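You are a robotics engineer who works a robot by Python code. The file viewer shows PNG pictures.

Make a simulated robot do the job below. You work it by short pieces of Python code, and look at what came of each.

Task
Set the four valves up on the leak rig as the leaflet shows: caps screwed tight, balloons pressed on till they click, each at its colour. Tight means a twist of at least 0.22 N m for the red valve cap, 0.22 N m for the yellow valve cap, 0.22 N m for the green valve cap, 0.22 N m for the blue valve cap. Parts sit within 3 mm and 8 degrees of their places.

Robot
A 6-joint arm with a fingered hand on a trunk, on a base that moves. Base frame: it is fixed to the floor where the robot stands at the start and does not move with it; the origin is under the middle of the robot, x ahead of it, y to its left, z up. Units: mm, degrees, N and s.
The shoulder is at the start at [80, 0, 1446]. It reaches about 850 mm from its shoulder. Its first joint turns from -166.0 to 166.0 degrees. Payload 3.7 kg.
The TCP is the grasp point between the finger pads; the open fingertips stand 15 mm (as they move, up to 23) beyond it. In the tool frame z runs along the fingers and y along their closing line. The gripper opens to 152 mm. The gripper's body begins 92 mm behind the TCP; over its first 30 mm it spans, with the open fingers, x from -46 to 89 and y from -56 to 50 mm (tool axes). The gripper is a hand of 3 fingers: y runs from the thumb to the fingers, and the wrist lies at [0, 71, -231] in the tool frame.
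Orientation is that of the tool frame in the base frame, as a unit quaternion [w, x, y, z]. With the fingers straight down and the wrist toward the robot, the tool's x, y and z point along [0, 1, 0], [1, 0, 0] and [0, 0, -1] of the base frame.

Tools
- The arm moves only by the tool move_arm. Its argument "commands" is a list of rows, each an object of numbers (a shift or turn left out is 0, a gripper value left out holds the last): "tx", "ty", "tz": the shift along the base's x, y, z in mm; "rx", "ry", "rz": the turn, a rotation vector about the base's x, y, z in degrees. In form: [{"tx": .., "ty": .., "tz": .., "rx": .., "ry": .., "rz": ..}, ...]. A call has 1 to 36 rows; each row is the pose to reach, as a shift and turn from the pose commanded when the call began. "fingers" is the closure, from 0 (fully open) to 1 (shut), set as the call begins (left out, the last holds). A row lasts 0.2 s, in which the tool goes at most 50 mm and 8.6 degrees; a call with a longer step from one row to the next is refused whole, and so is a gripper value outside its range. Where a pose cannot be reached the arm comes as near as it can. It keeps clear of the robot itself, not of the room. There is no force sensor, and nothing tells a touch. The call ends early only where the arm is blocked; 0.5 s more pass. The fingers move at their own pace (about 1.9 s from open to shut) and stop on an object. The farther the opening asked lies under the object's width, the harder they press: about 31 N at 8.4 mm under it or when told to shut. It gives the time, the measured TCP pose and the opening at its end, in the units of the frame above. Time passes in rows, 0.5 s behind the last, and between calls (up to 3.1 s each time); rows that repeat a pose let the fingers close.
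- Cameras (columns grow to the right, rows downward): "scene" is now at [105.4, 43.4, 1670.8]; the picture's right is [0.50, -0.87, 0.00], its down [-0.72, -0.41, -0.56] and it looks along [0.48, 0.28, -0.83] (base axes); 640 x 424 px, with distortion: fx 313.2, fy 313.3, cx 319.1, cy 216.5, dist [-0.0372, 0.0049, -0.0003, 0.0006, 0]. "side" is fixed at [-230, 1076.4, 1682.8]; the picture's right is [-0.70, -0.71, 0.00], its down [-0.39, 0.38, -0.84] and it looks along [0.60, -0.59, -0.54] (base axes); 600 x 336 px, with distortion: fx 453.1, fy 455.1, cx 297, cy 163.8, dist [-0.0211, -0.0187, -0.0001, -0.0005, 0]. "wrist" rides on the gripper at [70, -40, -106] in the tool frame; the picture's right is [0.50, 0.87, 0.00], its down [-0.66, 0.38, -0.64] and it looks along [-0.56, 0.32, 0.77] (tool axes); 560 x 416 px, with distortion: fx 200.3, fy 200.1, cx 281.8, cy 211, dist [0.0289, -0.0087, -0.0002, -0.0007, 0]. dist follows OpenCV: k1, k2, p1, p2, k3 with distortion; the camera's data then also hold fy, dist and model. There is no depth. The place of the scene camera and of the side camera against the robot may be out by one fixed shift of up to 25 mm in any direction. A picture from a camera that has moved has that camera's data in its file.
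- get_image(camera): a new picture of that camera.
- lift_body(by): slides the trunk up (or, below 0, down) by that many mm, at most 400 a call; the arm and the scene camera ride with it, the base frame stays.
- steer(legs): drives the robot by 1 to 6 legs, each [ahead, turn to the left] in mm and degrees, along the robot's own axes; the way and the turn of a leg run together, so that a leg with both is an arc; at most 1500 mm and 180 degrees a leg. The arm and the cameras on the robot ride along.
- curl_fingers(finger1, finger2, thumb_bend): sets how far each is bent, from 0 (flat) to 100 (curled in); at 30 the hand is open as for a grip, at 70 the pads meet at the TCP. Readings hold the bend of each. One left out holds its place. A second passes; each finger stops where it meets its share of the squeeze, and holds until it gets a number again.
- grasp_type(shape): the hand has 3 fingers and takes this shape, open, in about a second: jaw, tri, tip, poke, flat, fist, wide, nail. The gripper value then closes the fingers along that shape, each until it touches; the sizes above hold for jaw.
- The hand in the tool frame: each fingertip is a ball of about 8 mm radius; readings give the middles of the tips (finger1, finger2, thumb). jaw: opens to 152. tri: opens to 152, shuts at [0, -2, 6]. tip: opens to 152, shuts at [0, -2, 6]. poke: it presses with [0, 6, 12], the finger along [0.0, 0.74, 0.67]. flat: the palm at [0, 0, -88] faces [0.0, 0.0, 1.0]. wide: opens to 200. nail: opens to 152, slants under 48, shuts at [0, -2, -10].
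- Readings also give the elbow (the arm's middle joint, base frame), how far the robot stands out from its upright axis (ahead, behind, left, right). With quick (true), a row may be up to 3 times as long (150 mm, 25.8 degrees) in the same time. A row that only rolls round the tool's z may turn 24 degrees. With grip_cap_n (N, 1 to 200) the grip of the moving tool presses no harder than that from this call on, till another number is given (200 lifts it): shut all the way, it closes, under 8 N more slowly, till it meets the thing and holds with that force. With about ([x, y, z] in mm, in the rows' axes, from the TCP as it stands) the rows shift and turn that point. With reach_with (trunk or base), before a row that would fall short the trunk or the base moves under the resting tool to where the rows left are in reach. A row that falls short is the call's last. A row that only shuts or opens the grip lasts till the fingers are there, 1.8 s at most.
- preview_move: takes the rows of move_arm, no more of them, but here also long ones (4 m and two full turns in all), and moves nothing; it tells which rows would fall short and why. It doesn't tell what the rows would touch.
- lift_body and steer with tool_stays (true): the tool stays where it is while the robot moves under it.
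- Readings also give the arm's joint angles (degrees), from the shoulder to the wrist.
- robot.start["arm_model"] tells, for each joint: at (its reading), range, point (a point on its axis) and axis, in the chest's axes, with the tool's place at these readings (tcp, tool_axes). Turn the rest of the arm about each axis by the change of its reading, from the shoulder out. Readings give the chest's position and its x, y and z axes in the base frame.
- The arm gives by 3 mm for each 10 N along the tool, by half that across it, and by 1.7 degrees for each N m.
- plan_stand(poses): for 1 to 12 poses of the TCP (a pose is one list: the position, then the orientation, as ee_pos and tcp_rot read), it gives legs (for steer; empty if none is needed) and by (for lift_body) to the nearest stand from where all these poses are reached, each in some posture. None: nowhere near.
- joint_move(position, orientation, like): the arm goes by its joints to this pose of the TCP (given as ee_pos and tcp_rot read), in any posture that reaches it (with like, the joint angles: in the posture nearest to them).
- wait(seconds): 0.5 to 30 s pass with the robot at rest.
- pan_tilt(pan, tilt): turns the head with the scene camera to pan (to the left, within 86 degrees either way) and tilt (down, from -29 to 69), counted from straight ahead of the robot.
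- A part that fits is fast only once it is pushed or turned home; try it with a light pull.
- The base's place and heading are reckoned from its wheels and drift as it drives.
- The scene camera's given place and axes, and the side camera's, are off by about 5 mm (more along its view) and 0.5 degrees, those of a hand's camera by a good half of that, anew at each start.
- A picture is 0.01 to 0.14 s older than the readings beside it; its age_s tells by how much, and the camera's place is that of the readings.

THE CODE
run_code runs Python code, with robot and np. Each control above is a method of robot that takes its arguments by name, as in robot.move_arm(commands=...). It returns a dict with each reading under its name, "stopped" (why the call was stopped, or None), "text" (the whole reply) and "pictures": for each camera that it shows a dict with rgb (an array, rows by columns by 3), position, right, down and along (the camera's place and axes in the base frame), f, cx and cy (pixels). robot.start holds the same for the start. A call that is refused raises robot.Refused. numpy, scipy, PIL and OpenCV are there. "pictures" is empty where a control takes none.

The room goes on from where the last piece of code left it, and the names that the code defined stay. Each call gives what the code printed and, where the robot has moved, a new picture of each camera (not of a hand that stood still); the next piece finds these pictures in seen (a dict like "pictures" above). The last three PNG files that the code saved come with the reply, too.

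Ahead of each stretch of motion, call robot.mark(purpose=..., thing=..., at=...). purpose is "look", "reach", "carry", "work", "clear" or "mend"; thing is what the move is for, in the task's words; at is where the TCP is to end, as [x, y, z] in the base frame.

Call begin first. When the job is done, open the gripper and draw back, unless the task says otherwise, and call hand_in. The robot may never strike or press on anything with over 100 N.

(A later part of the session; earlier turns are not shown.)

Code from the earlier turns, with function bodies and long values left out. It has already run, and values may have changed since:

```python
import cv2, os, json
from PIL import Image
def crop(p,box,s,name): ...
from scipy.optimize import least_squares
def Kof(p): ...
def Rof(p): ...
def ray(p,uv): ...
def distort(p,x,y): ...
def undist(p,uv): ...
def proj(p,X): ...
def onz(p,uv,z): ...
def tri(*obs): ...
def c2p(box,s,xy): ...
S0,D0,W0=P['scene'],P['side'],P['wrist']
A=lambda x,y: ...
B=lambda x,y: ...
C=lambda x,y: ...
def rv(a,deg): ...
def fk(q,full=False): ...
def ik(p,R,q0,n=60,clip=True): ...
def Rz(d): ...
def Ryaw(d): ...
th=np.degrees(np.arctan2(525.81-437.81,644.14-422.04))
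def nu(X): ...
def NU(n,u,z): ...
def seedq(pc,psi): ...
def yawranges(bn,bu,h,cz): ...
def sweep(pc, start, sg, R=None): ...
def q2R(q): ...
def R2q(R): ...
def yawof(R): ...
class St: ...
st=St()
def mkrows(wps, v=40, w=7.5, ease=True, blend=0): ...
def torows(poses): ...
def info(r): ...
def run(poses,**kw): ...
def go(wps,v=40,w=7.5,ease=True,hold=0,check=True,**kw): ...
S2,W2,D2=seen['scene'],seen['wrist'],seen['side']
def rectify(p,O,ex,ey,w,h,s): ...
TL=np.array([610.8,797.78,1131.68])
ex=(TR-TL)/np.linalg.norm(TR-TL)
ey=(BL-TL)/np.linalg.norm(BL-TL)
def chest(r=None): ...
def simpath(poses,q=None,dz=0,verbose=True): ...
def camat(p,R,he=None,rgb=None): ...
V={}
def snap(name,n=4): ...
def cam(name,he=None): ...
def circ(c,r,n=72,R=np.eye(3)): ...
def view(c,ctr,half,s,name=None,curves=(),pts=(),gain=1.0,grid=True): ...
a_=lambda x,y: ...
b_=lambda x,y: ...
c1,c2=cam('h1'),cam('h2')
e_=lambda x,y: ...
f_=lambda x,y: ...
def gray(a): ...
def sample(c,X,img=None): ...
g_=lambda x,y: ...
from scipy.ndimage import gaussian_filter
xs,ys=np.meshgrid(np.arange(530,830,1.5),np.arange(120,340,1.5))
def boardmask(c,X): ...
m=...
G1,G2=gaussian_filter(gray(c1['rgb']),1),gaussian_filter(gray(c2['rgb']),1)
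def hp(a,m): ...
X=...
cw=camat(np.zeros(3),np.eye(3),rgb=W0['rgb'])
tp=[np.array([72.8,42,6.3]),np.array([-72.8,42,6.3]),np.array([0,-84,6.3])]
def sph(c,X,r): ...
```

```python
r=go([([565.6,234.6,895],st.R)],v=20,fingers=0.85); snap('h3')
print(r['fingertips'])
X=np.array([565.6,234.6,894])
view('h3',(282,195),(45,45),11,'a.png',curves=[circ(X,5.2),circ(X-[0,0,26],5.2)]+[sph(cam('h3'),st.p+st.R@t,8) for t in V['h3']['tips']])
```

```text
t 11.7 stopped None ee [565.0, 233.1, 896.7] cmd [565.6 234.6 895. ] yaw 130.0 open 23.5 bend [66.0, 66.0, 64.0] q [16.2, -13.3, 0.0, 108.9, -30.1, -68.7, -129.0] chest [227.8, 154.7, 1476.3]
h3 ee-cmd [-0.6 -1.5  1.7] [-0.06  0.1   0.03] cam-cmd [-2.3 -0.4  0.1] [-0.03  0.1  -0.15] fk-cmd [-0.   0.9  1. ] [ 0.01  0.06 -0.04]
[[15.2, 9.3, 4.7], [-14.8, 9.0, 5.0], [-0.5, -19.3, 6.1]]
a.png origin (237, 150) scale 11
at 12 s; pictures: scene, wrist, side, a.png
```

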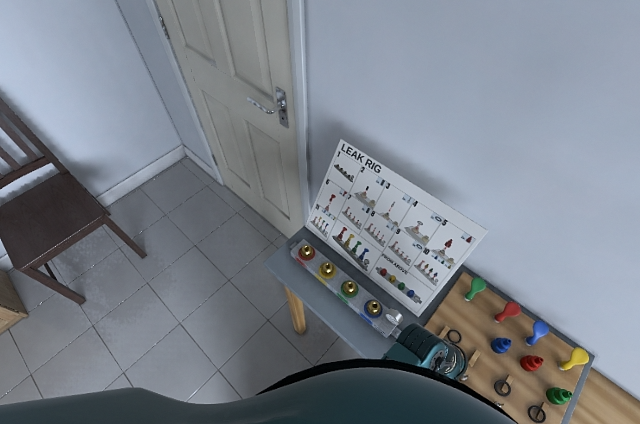

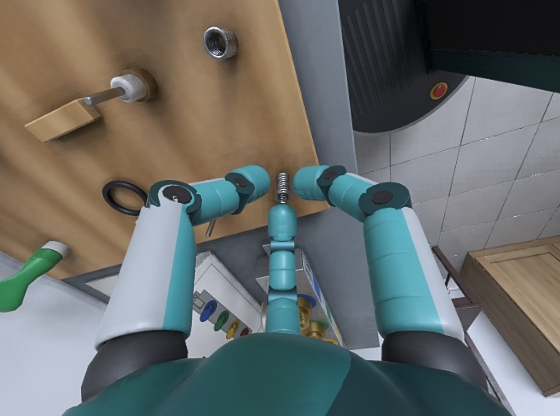

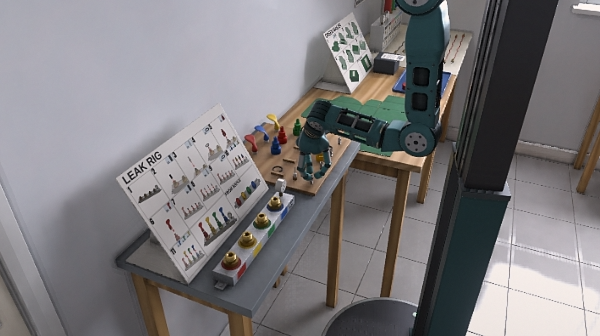

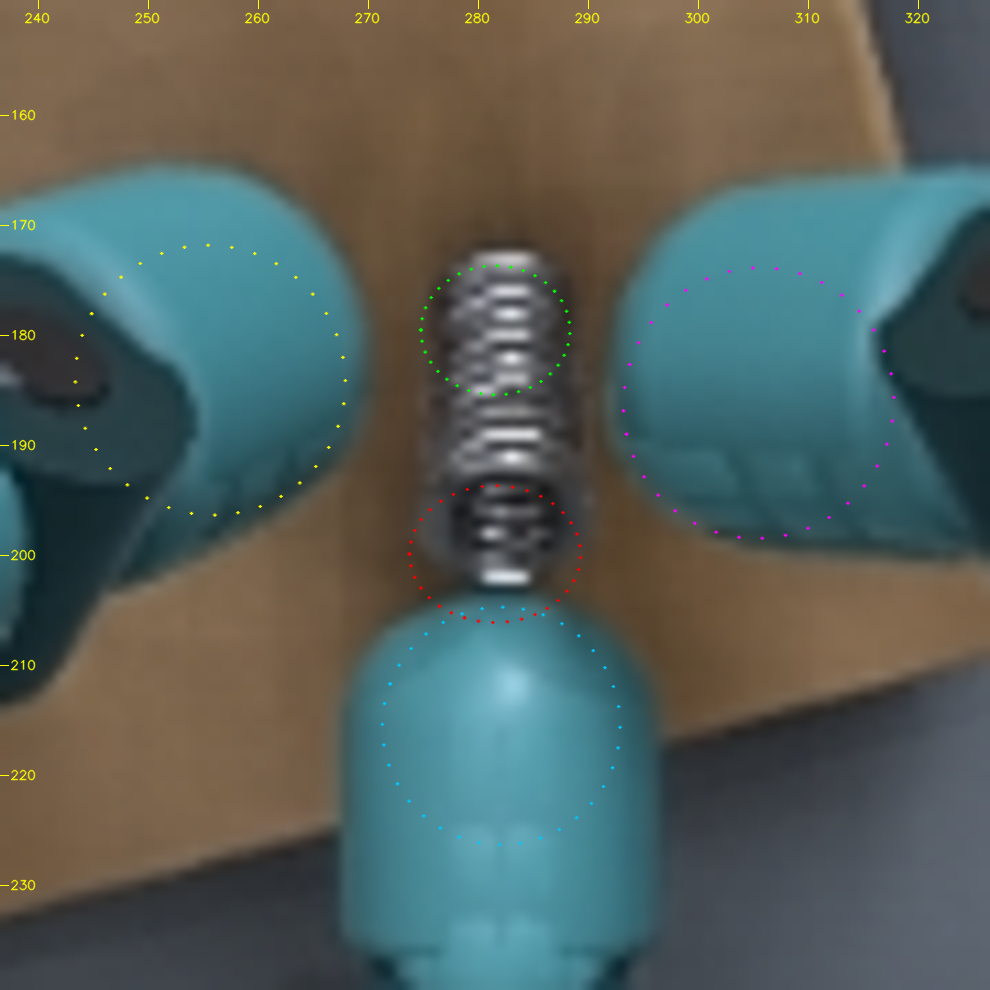

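```python
c3=cam('h3'); h_=lambda x,y:c2p((237,150),11,(x,y))
print(tri((c1,a_(508,243)),(c2,f_(462,568)),(c3,h_(503,520))))
print(tri((c2,f_(462,568)),(c3,h_(503,520))))
print(tri((c1,a_(513,182)),(c2,f_(465,395)),(c3,h_(503,315))))
def planez(ca,cb,zs,xr=(530,830),yr=(120,340),excl=[(690,190,35),(643,175,22),(665,270,35)]):
    xs,ys=np.meshgrid(np.arange(*xr,1.5),np.arange(*yr,1.5))
    X=np.dstack([xs,ys,0*xs+866]);m=boardmask(ca,X)&boardmask(cb,X)
    for cx,cy,rr in excl: m&=np.hypot(xs-cx,ys-cy)>rr
    G1,G2=gaussian_filter(gray(ca['rgb']),1),gaussian_filter(gray(cb['rgb']),1)
    for z in zs:
        X=np.dstack([xs,ys,0*xs+z]);a,b2=hp(sample(ca,X,G1),m),hp(sample(cb,X,G2),m);print(z,round(np.corrcoef(a,b2)[0,1],4),end='; ')
    print()
planez(c1,c3,range(860,873));planez(c2,c3,range(860,873))
view('h3',(170,140),(170,140),4,'a.png')
```

```text
(array([564.757, 239.335, 884.093]), [0.68, 0.61, 0.24])
(array([565.014, 241.891, 880.338]), [0.16, 0.16])
(array([564.762, 238.205, 859.595]), [0.55, 0.39, 0.17])
860 0.9406; 861 0.9518; 862 0.9579; 863 0.961; 864 0.9609; 865 0.9558; 866 0.9462; 867 0.9316; 868 0.9118; 869 0.8862; 870 0.8551; 871 0.8186; 872 0.7682; 
860 0.9766; 861 0.973; 862 0.9685; 863 0.9629; 864 0.9563; 865 0.948; 866 0.9383; 867 0.9271; 868 0.9142; 869 0.8994; 870 0.8827; 871 0.8621; 872 0.8293; 
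a.png origin (0, 0) scale 4
at 12 s; pictures: a.png
```

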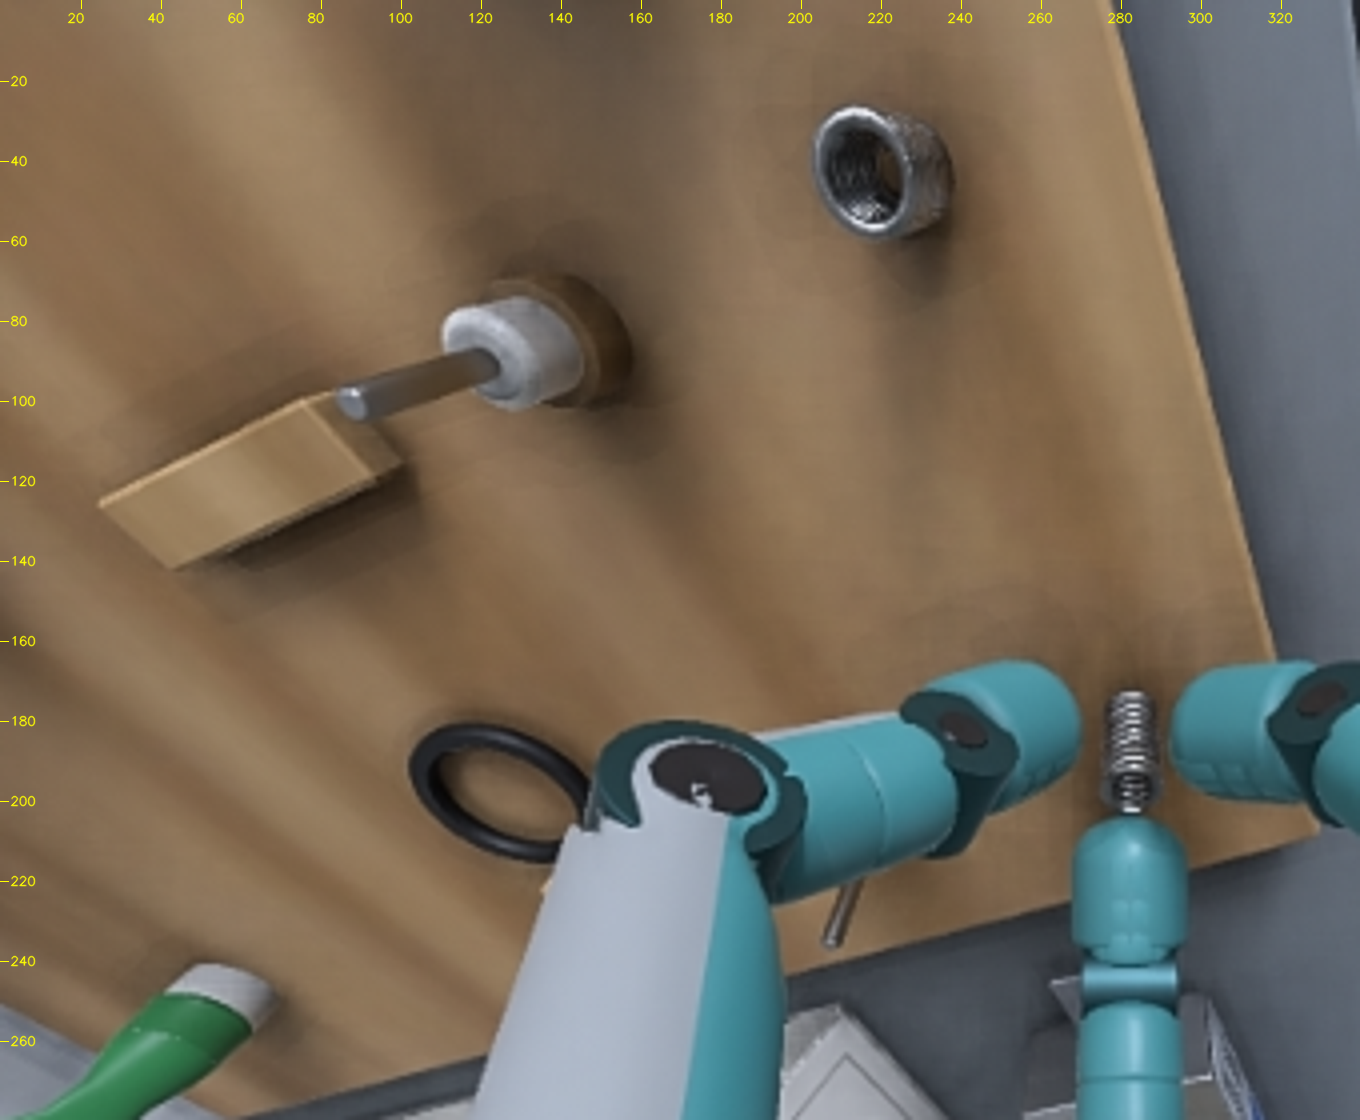

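```python
Bs=onz(c3,h_(503,315),864.3);print(Bs,[onz(c3,h_(503,520),864.3+h) for h in (23,24,25)])
r=go([([565.6,236.4,890.5],st.R)],v=20); snap('h4')
c4=cam('h4'); X=np.array([565.6,236.4,888.5])
view('h4',(282,195),(35,35),12,'a.png',curves=[circ(X,5.2),circ(X-[0,0,24],5.2)])
print(r['fingertips'])
```

```text
[565.006 235.484 864.3  ] [array([565.014, 236.806, 887.3  ]), array([565.036, 236.079, 888.3  ]), array([565.059, 235.352, 889.3  ])]
t 12.4 stopped None ee [562.8, 236.1, 891.5] cmd [565.6 236.4 890.5] yaw 130.0 open 22.7 bend [64.0, 63.0, 64.0] q [15.7, -13.3, 0.0, 107.8, -30.5, -68.0, -128.0] chest [228.1, 154.5, 1476.3]
h4 ee-cmd [-2.8 -0.3  1. ] [0.   0.   0.03] cam-cmd [-2.6 -1.5 -0.7] [-0.14  0.09 -0.11] fk-cmd [-0.9  0.9  0.4] [0.01 0.08 0.01]
a.png origin (247, 160) scale 12
[[16.7, 9.9, 6.2], [-18.4, 9.5, 6.9], [-0.3, -20.1, 5.7]]
at 12 s; pictures: scene, wrist, side, a.png
```

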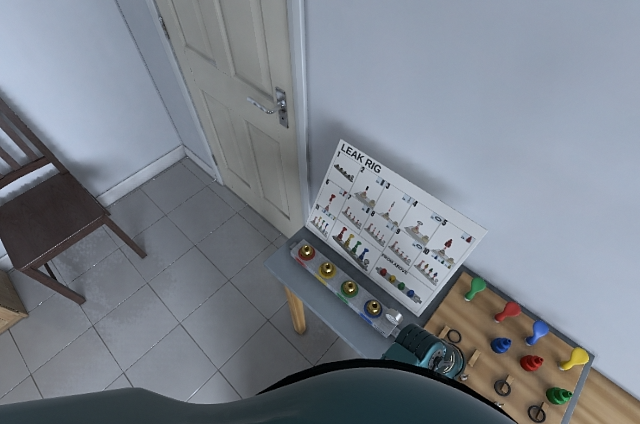

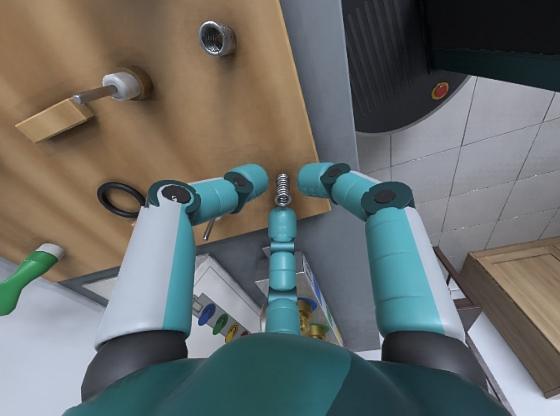

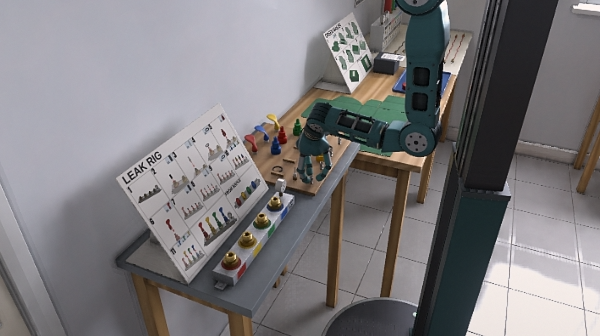

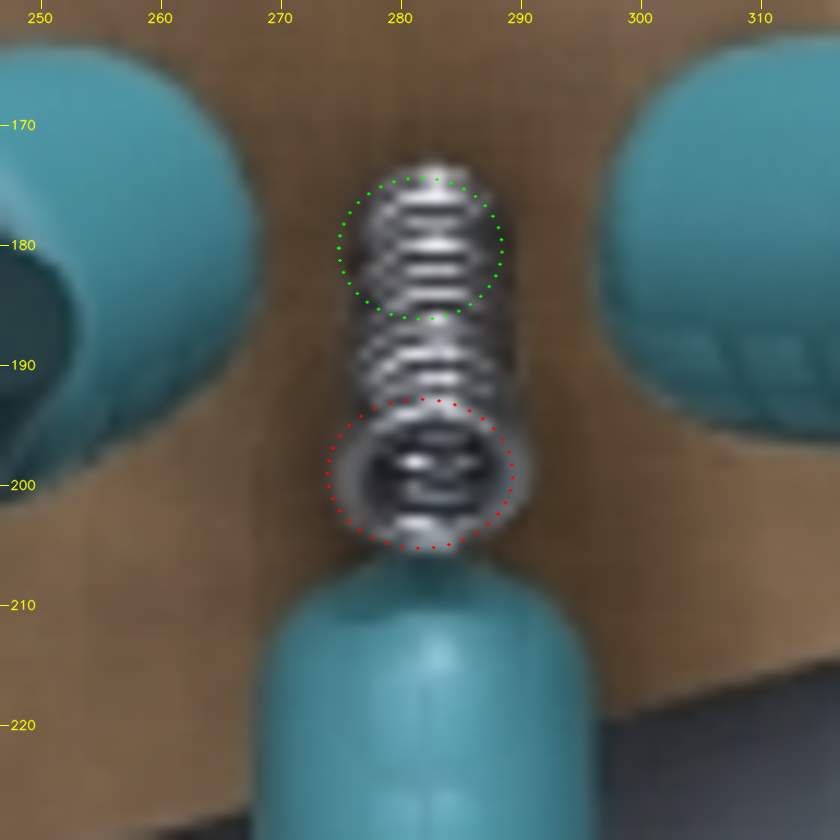

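```python
r=run([(st.p,st.R)]*2,fingers=1.0,grip_cap_n=7); print(r['text']); snap('h5')
view('h5',(282,195),(35,35),12,'a.png',curves=[circ(X,5.2),circ(X-[0,0,24],5.2)])
```

```text
t 13.7 stopped None ee [562.7, 236.2, 891.4] cmd [565.6 236.4 890.5] yaw 130.0 open 7.9 bend [69.0, 68.0, 68.0] q [15.7, -13.3, 0.0, 107.8, -30.5, -68.1, -128.0] chest [228.2, 154.5, 1476.3]
t: 13.7
ee_pos: [562.7, 236.2, 891.4]
tcp_rot: [0.0, -0.512, 0.859, 0.001]
opening: 7.9
shape: jaw
bend: [69.0, 68.0, 68.0]
fingertips: [[8.8, 5.2, 5.6], [-11.6, 6.4, 6.0], [-0.4, -11.6, 6.0]]
joint angles: [15.7, -13.3, 0.0, 107.8, -30.5, -68.1, -128.0]
elbow: [249.9, 182.4, 1139.6]
joints allow a turn about the tool's z of: [70.0, -30.0]
trunk travel left (down, up): [-837.0, 3.0]
robot x, y, heading: [223.9, 151.9, 34.1]
stands out: [375.0, 268.0, 304.0, 304.0]
chest position: [228.2, 154.5, 1476.3]
chest axes: [[0.8258, 0.564, -0.0001], [-0.564, 0.8258, 0.0], [0.0001, 0.0, 1.0]]
head pan, tilt: [29.9, 56.1]
h5 ee-cmd [-2.9 -0.2  0.9] [0.1  0.06 0.03] cam-cmd [-2.7 -1.3 -0.9] [-0.13  0.15 -0.12] fk-cmd [-1.3  0.8  0.4] [-0.01  0.17 -0.04]
a.png origin (247, 160) scale 12
at 14 s; pictures: scene, wrist, side, a.png
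```

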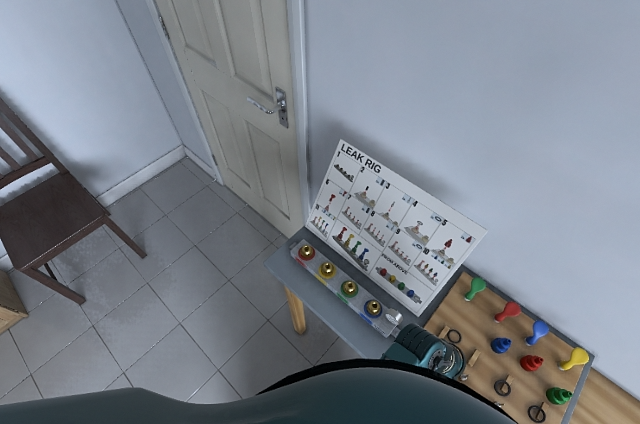

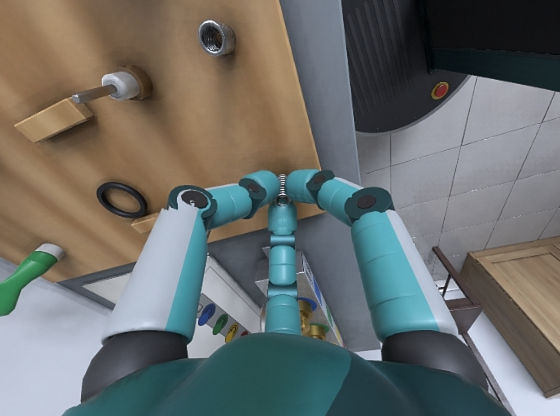

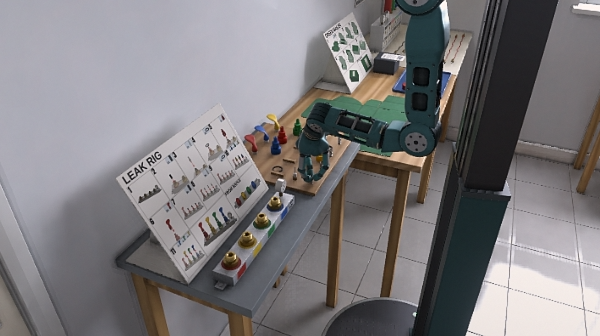

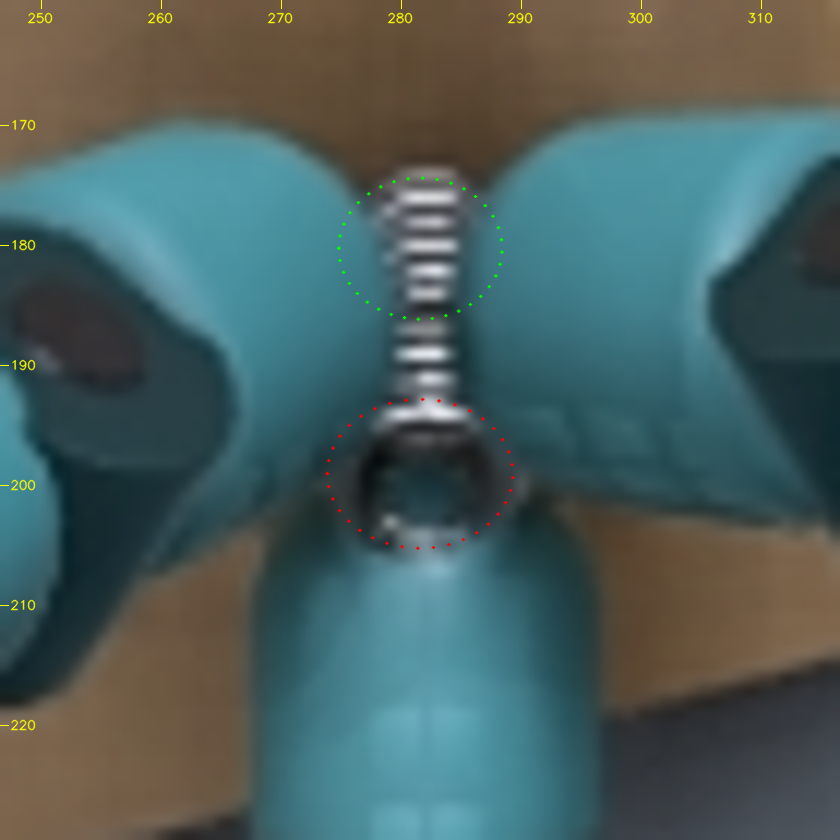

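```python
ZB=864.3
k_=lambda x,y:c2p((100,0),4,(x,y))
crop(S2,(285,230,425,340),8,'a.png')
view('h1',(300,270),(45,65),8,'b.png')
```

```text
b.png origin (255, 205) scale 8
at 14 s; pictures: a.png, b.png
```

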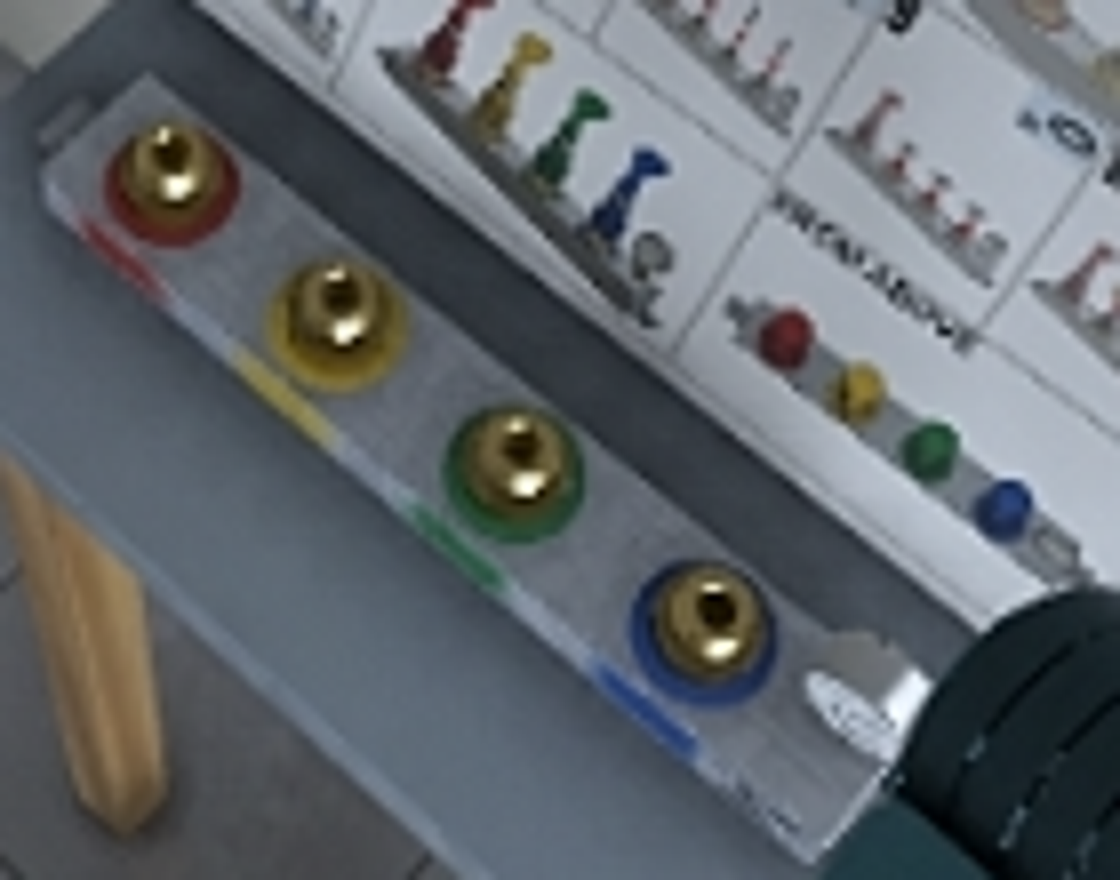

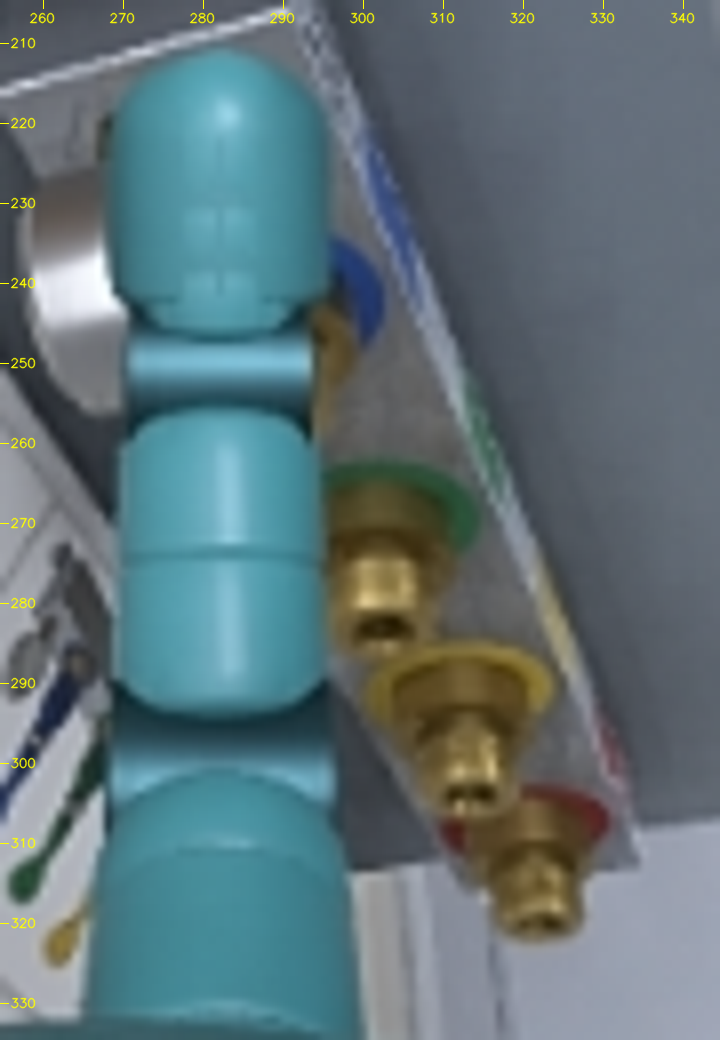

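```python
m_=lambda x,y:c2p((285,230),8,(x,y)); n_=lambda x,y:c2p((255,205),8,(x,y))
for nm,a,b_2,d in [('red',m_(169,152),n_(537,922),B(627,822)),('yel',m_(338,290),n_(466,796),B(712,718)),('grn',m_(520,446),n_(380,628),B(784,626))]:
    print(nm,*tri((S2,a),(c1,b_2)),*tri((S2,a),(D0,d)),*tri((c1,b_2),(D0,d)))
print('gauge top',tri((S2,m_(880,690)),(D0,B(878,446))))
def RY(rel): return Ryaw(th+rel)
wp=[([565.6,236.4,935],RY(130)),([545,290,1005],RY(133)),([478,555,995],RY(150))]
simpath(mkrows(wp))
simpath(mkrows(wp+[([446,630,965],RY(200))]));
```

```text
red [446.787 656.41  894.823] [4.15, 4.15] [438.775 642.008 920.868] [0.95, 0.95] [454.837 633.432 905.205] [1.0, 1.0]
yel [477.26  580.604 894.779] [3.71, 3.71] [467.587 567.902 921.867] [0.02, 0.02] [483.667 557.631 906.378] [1.51, 1.51]
grn [506.964 502.318 893.794] [3.4, 3.4] [497.785 493.521 919.71 ] [1.08, 1.08] [512.379 483.494 906.242] [0.41, 0.41]
gauge top (array([553.11 , 371.479, 946.49 ]), [3.54, 3.54])
bad [] min [ -38.  -13.    0.   97.  -41. -104. -133.] max [  16.   16.    0.  130.  -29.  -72. -111.] end [ -38.   16.    0.   97.  -40. -102. -111.]
bad [] min [ -41.  -13.    0.   88.  -41. -104. -145.] max [  16.   17.    0.  130.  -22.  -72. -112.] end [ -41.   17.    0.   88.  -22.  -72. -145.]
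at 14 s; pictures: none, as the robot has not moved
```

```python
robot.mark(purpose='carry',thing='spring to the red port',at=[450,630,930])
wp=[([565.6,236.4,935],RY(130)),([548,285,1000],RY(133)),([485,545,985],RY(150))]
r=go(wp,v=[25,40,45]); snap('p1')
view('p1',(280,170),(160,170),3,'a.png')
```

```text
t 16.5 stopped None ee [482.4, 543.4, 986.9] cmd [485. 545. 985.] yaw 149.8 open 8.7 bend [69.0, 68.0, 68.0] q [-37.1, 14.2, 0.0, 97.2, -39.9, -100.2, -111.5] chest [227.1, 154.4, 1476.0]
p1 ee-cmd [-2.6 -1.6  1.9] [-0.07  0.09 -0.21] cam-cmd [-2.8 -0.9  0.8] [ 0.06  0.14 -0.16] fk-cmd [-1.7 -0.3  0.8] [-0.11  0.15 -0.  ]
a.png origin (120, 0) scale 3
at 16 s; pictures: scene, wrist, side, a.png
```

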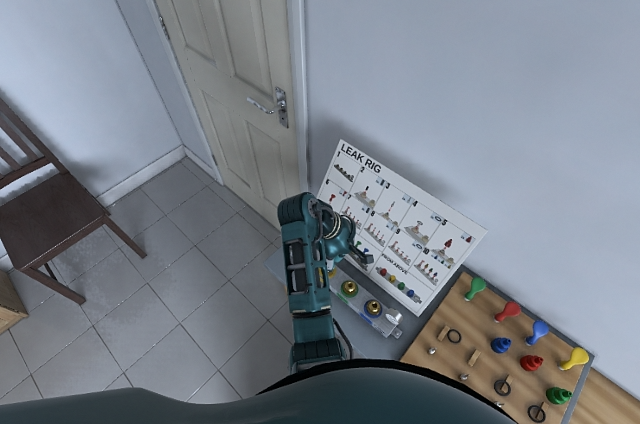

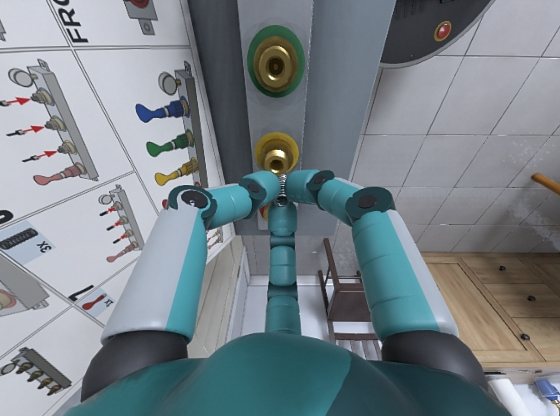

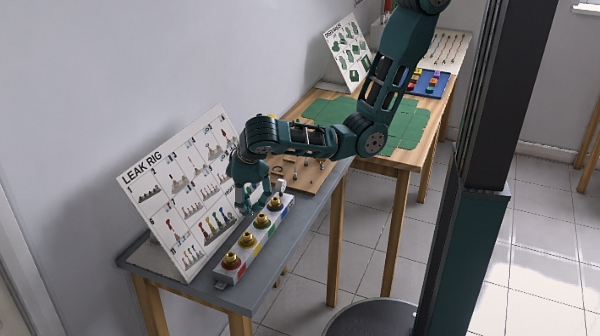

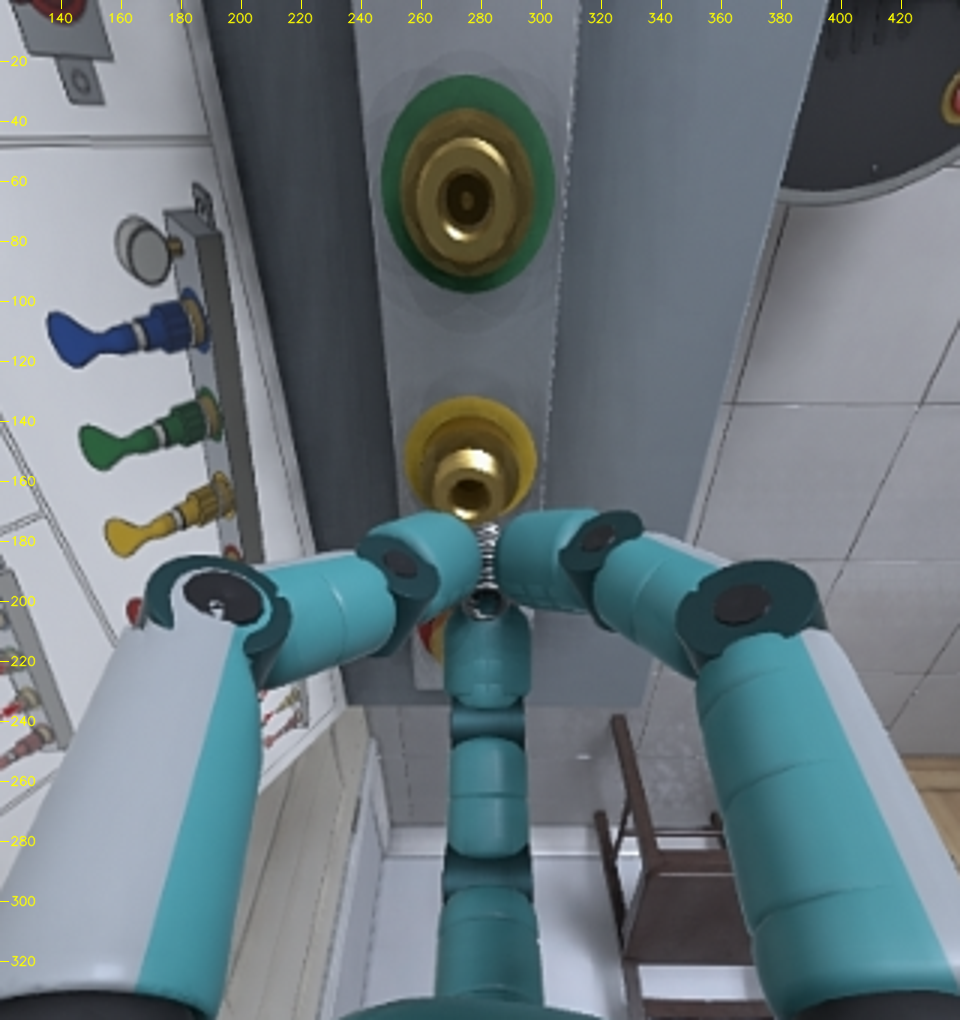

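```python
cp1=cam('p1')
Image.fromarray(np.hstack([view('p1',(276,62),(36,42),9,gain=1.3),view('p1',(277,160),(36,42),9,gain=1.3)])).save('a.png')
off=np.array([8,-13,-9])
Image.fromarray(rectify(cp1,TL+off-10*ex-10*ey,ex,ey,440,320,3.2)).save('b.png')
```

```text
at 16 s; pictures: a.png, b.png
```

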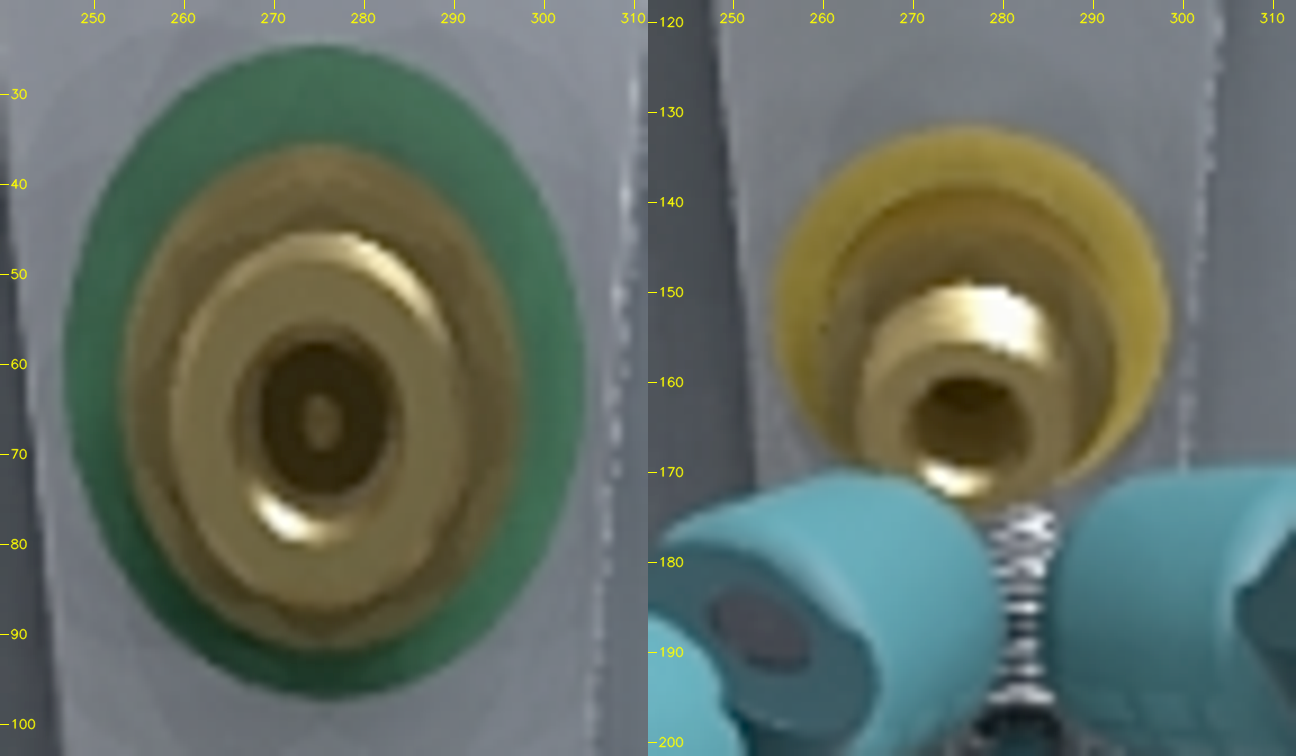

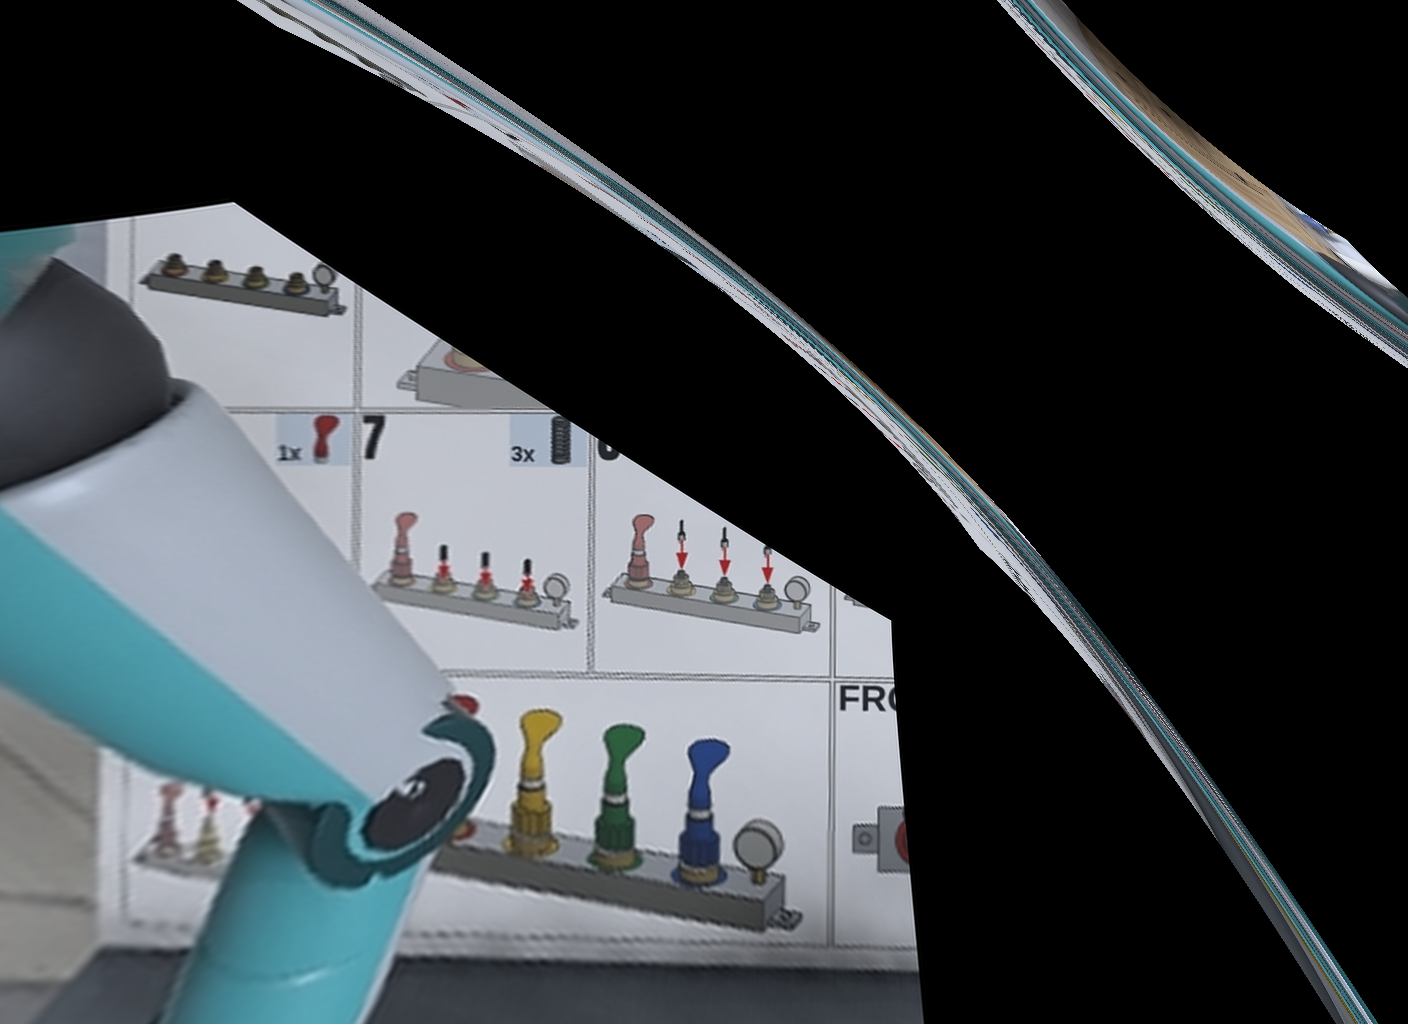

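```python
def tealmask(rgb):
    a=rgb.astype(int); m=(a[...,1]>a[...,0]+14)&(a[...,2]>a[...,0]+16)&(abs(a[...,2]-a[...,1])<28)
    return cv2.dilate(m.astype(np.uint8),np.ones((3,3))).astype(np.float32)
def edgepts(c,ctr,r,band=2.0,n=72,angs=None,feat=None,sign=0,minq=0.25,mask=True):
    a=np.radians(np.arange(0,360,360/n) if angs is None else angs); rs=np.arange(r-band,r+band+.01,.1)
    X=np.array(ctr,float)+np.stack([rs[None]*np.cos(a)[:,None],rs[None]*np.sin(a)[:,None],0*rs[None]*a[:,None]],-1)
    col=sample(c,X)
    if feat is not None: col=feat(col)[...,None]
    from scipy.ndimage import gaussian_filter1d
    g=gaussian_filter1d(col,3,axis=1,order=1)
    gm=np.linalg.norm(g,axis=-1) if sign==0 else sign*g.sum(-1)
    i=gm.argmax(1);q=gm.max(1); ok=(i>1)&(i<len(rs)-2)&(q>minq*np.median(q))
    if mask: ok&=sample(c,X,tealmask(c['rgb'])).max(1)<0.3
    return X[np.arange(len(a)),i][ok]
def fitcirc(c,ctr,r,band=2.0,it=3,fixr=False,**kw):
    ctr=np.array(ctr,float)
    for k in range(it):
        E=edgepts(c,ctr,r,band if k==0 else min(band,1.3),**kw)
        s=least_squares(lambda x:np.hypot(E[:,0]-x[0],E[:,1]-x[1])-(r if fixr else x[2]),[ctr[0],ctr[1],r],loss='cauchy',f_scale=0.15)
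        ctr[:2]=s.x[:2]; r=r if fixr else s.x[2]
    return ctr,round(float(r),2),len(E),round(float(np.median(abs(s.fun))),2)
for z in (905,910,915):
    g=onz(cp1,(275,67),z);y=onz(cp1,(276,165.2),z);print(z,g,y,np.linalg.norm(g-y))
for z in (885,890):
    g=fitcirc(cp1,onz(cp1,(275.5,59),z),22);y=fitcirc(cp1,onz(cp1,(276.5,152.5),z),22);print(z,g,y,np.linalg.norm(g[0]-y[0]))
```

```text
905 [513.608 485.976 905.   ] [484.732 561.145 905.   ] 80.52411162332952
910 [513.634 485.545 910.   ] [485.532 558.695 910.   ] 78.36297067799052
915 [513.659 485.113 915.   ] [486.333 556.246 915.   ] 76.20182973265158
885 (array([515.563, 484.492, 885.   ]), 21.46, 44, 0.16) (array([485.771, 558.349, 885.   ]), 23.68, 63, 0.17) 79.63922362894878
890 (array([515.506, 484.096, 890.   ]), 20.93, 44, 0.18) (array([486.462, 556.182, 890.   ]), 23.11, 61, 0.16) 77.71741525221867
at 16 s; pictures: none, as the robot has not moved
```

```python
for z in (880,885):
    g=fitcirc(cp1,[513.8,486,z],23.6,3);y=fitcirc(cp1,onz(cp1,(276.5,152.5),z),23.6,3);print(z,g,y,np.linalg.norm(g[0]-y[0]))
G=g[0];Y=y[0]
print(fitcirc(cp1,[G[0],G[1],895],17,2), fitcirc(cp1,[G[0],G[1],906],12,2), fitcirc(cp1,[G[0],G[1],906],5.5,1))
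def portcurves(c,zt=906,zf=893,zd=885):
    return [circ([c[0],c[1],zd],23.6),circ([c[0],c[1],zf],17),circ([c[0],c[1],zt],11),circ([c[0],c[1],zt],6.8)]
Image.fromarray(np.hstack([view('p1',(276,62),(36,42),9,gain=1.3,curves=portcurves(G)),view('p1',(277,160),(36,42),9,gain=1.3,curves=portcurves(Y))])).save('a.png')
```

```text
880 (array([513.662, 486.278, 880.   ]), 24.29, 44, 0.1) (array([485.088, 560.445, 880.   ]), 24.25, 60, 0.17) 79.48114201160719
885 (array([513.687, 485.904, 885.   ]), 23.71, 44, 0.1) (array([485.789, 558.321, 885.   ]), 23.67, 62, 0.18) 77.60568320785009
(array([513.597, 486.047, 895.   ]), 17.63, 61, 0.09) (array([513.501, 486.099, 906.   ]), 12.4, 72, 0.12) (array([513.495, 485.29 , 906.   ]), 5.32, 72, 0.13)
at 16 s; pictures: a.png
```

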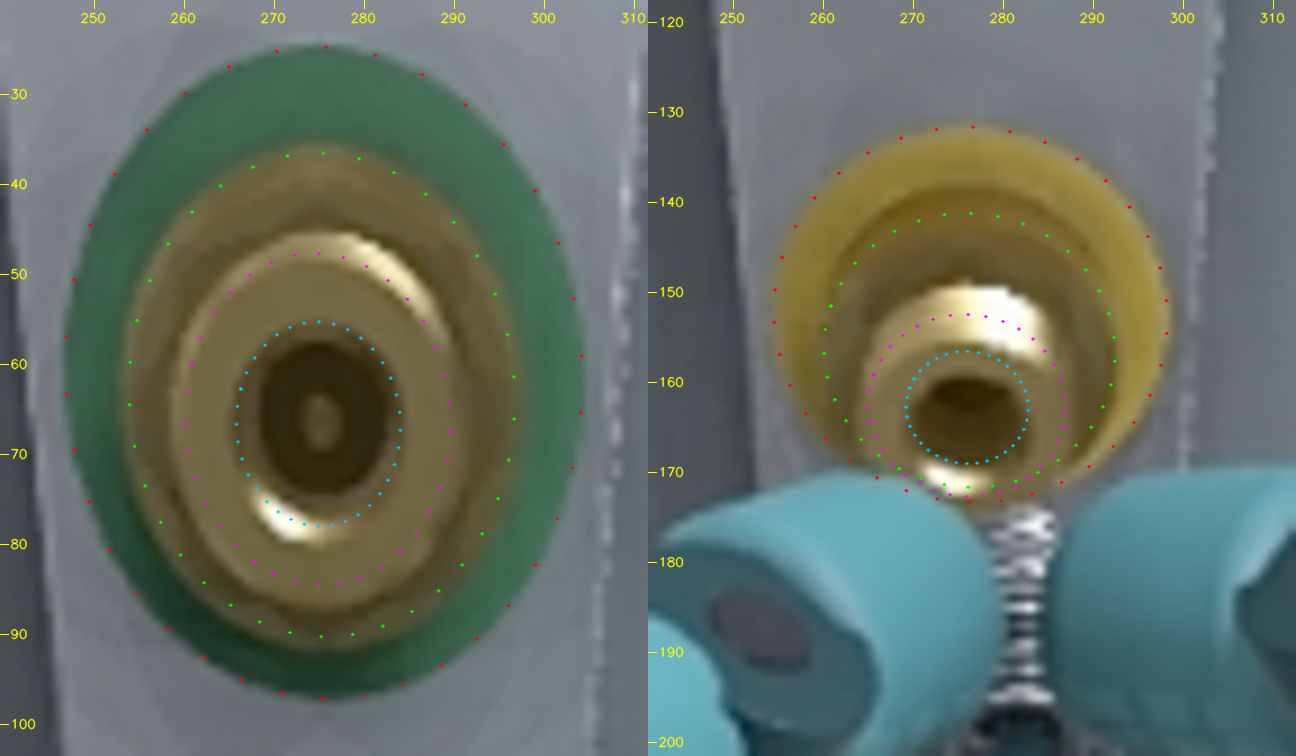

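```python
r=go([([456.3,635,958],RY(195))],v=30); snap('p2')
cp2=cam('p2')
view('p2',(280,130),(200,130),3,'a.png')
Rr=np.array([456.2,635.7,0])
view('p2',(282,170),(40,40),12,'b.png',gain=1.3,curves=portcurves(Rr,906,892,878.6))
Image.fromarray(rectify(cp2,TL+off-10*ex-10*ey,ex,ey,440,320,3.2)).save('c.png')
```

```text
t 18.6 stopped None ee [455.2, 634.0, 958.5] cmd [456.3 635.  958. ] yaw -165.3 open 7.1 bend [69.0, 68.0, 68.0] q [-41.0, 18.9, 0.0, 84.2, -25.3, -71.8, -140.0] chest [228.6, 154.1, 1476.7]
p2 ee-cmd [-1.1 -1.   0.5] [-0.1  -0.2  -0.26] cam-cmd [-1.9 -1.2  1.1] [-0.18 -0.24 -0.2 ] fk-cmd [-1.2  0.6  1.8] [-0.14 -0.15 -0.1 ]
a.png origin (80, 0) scale 3
b.png origin (242, 130) scale 12
at 19 s; pictures: scene, wrist, side, a.png, b.png, c.png
```

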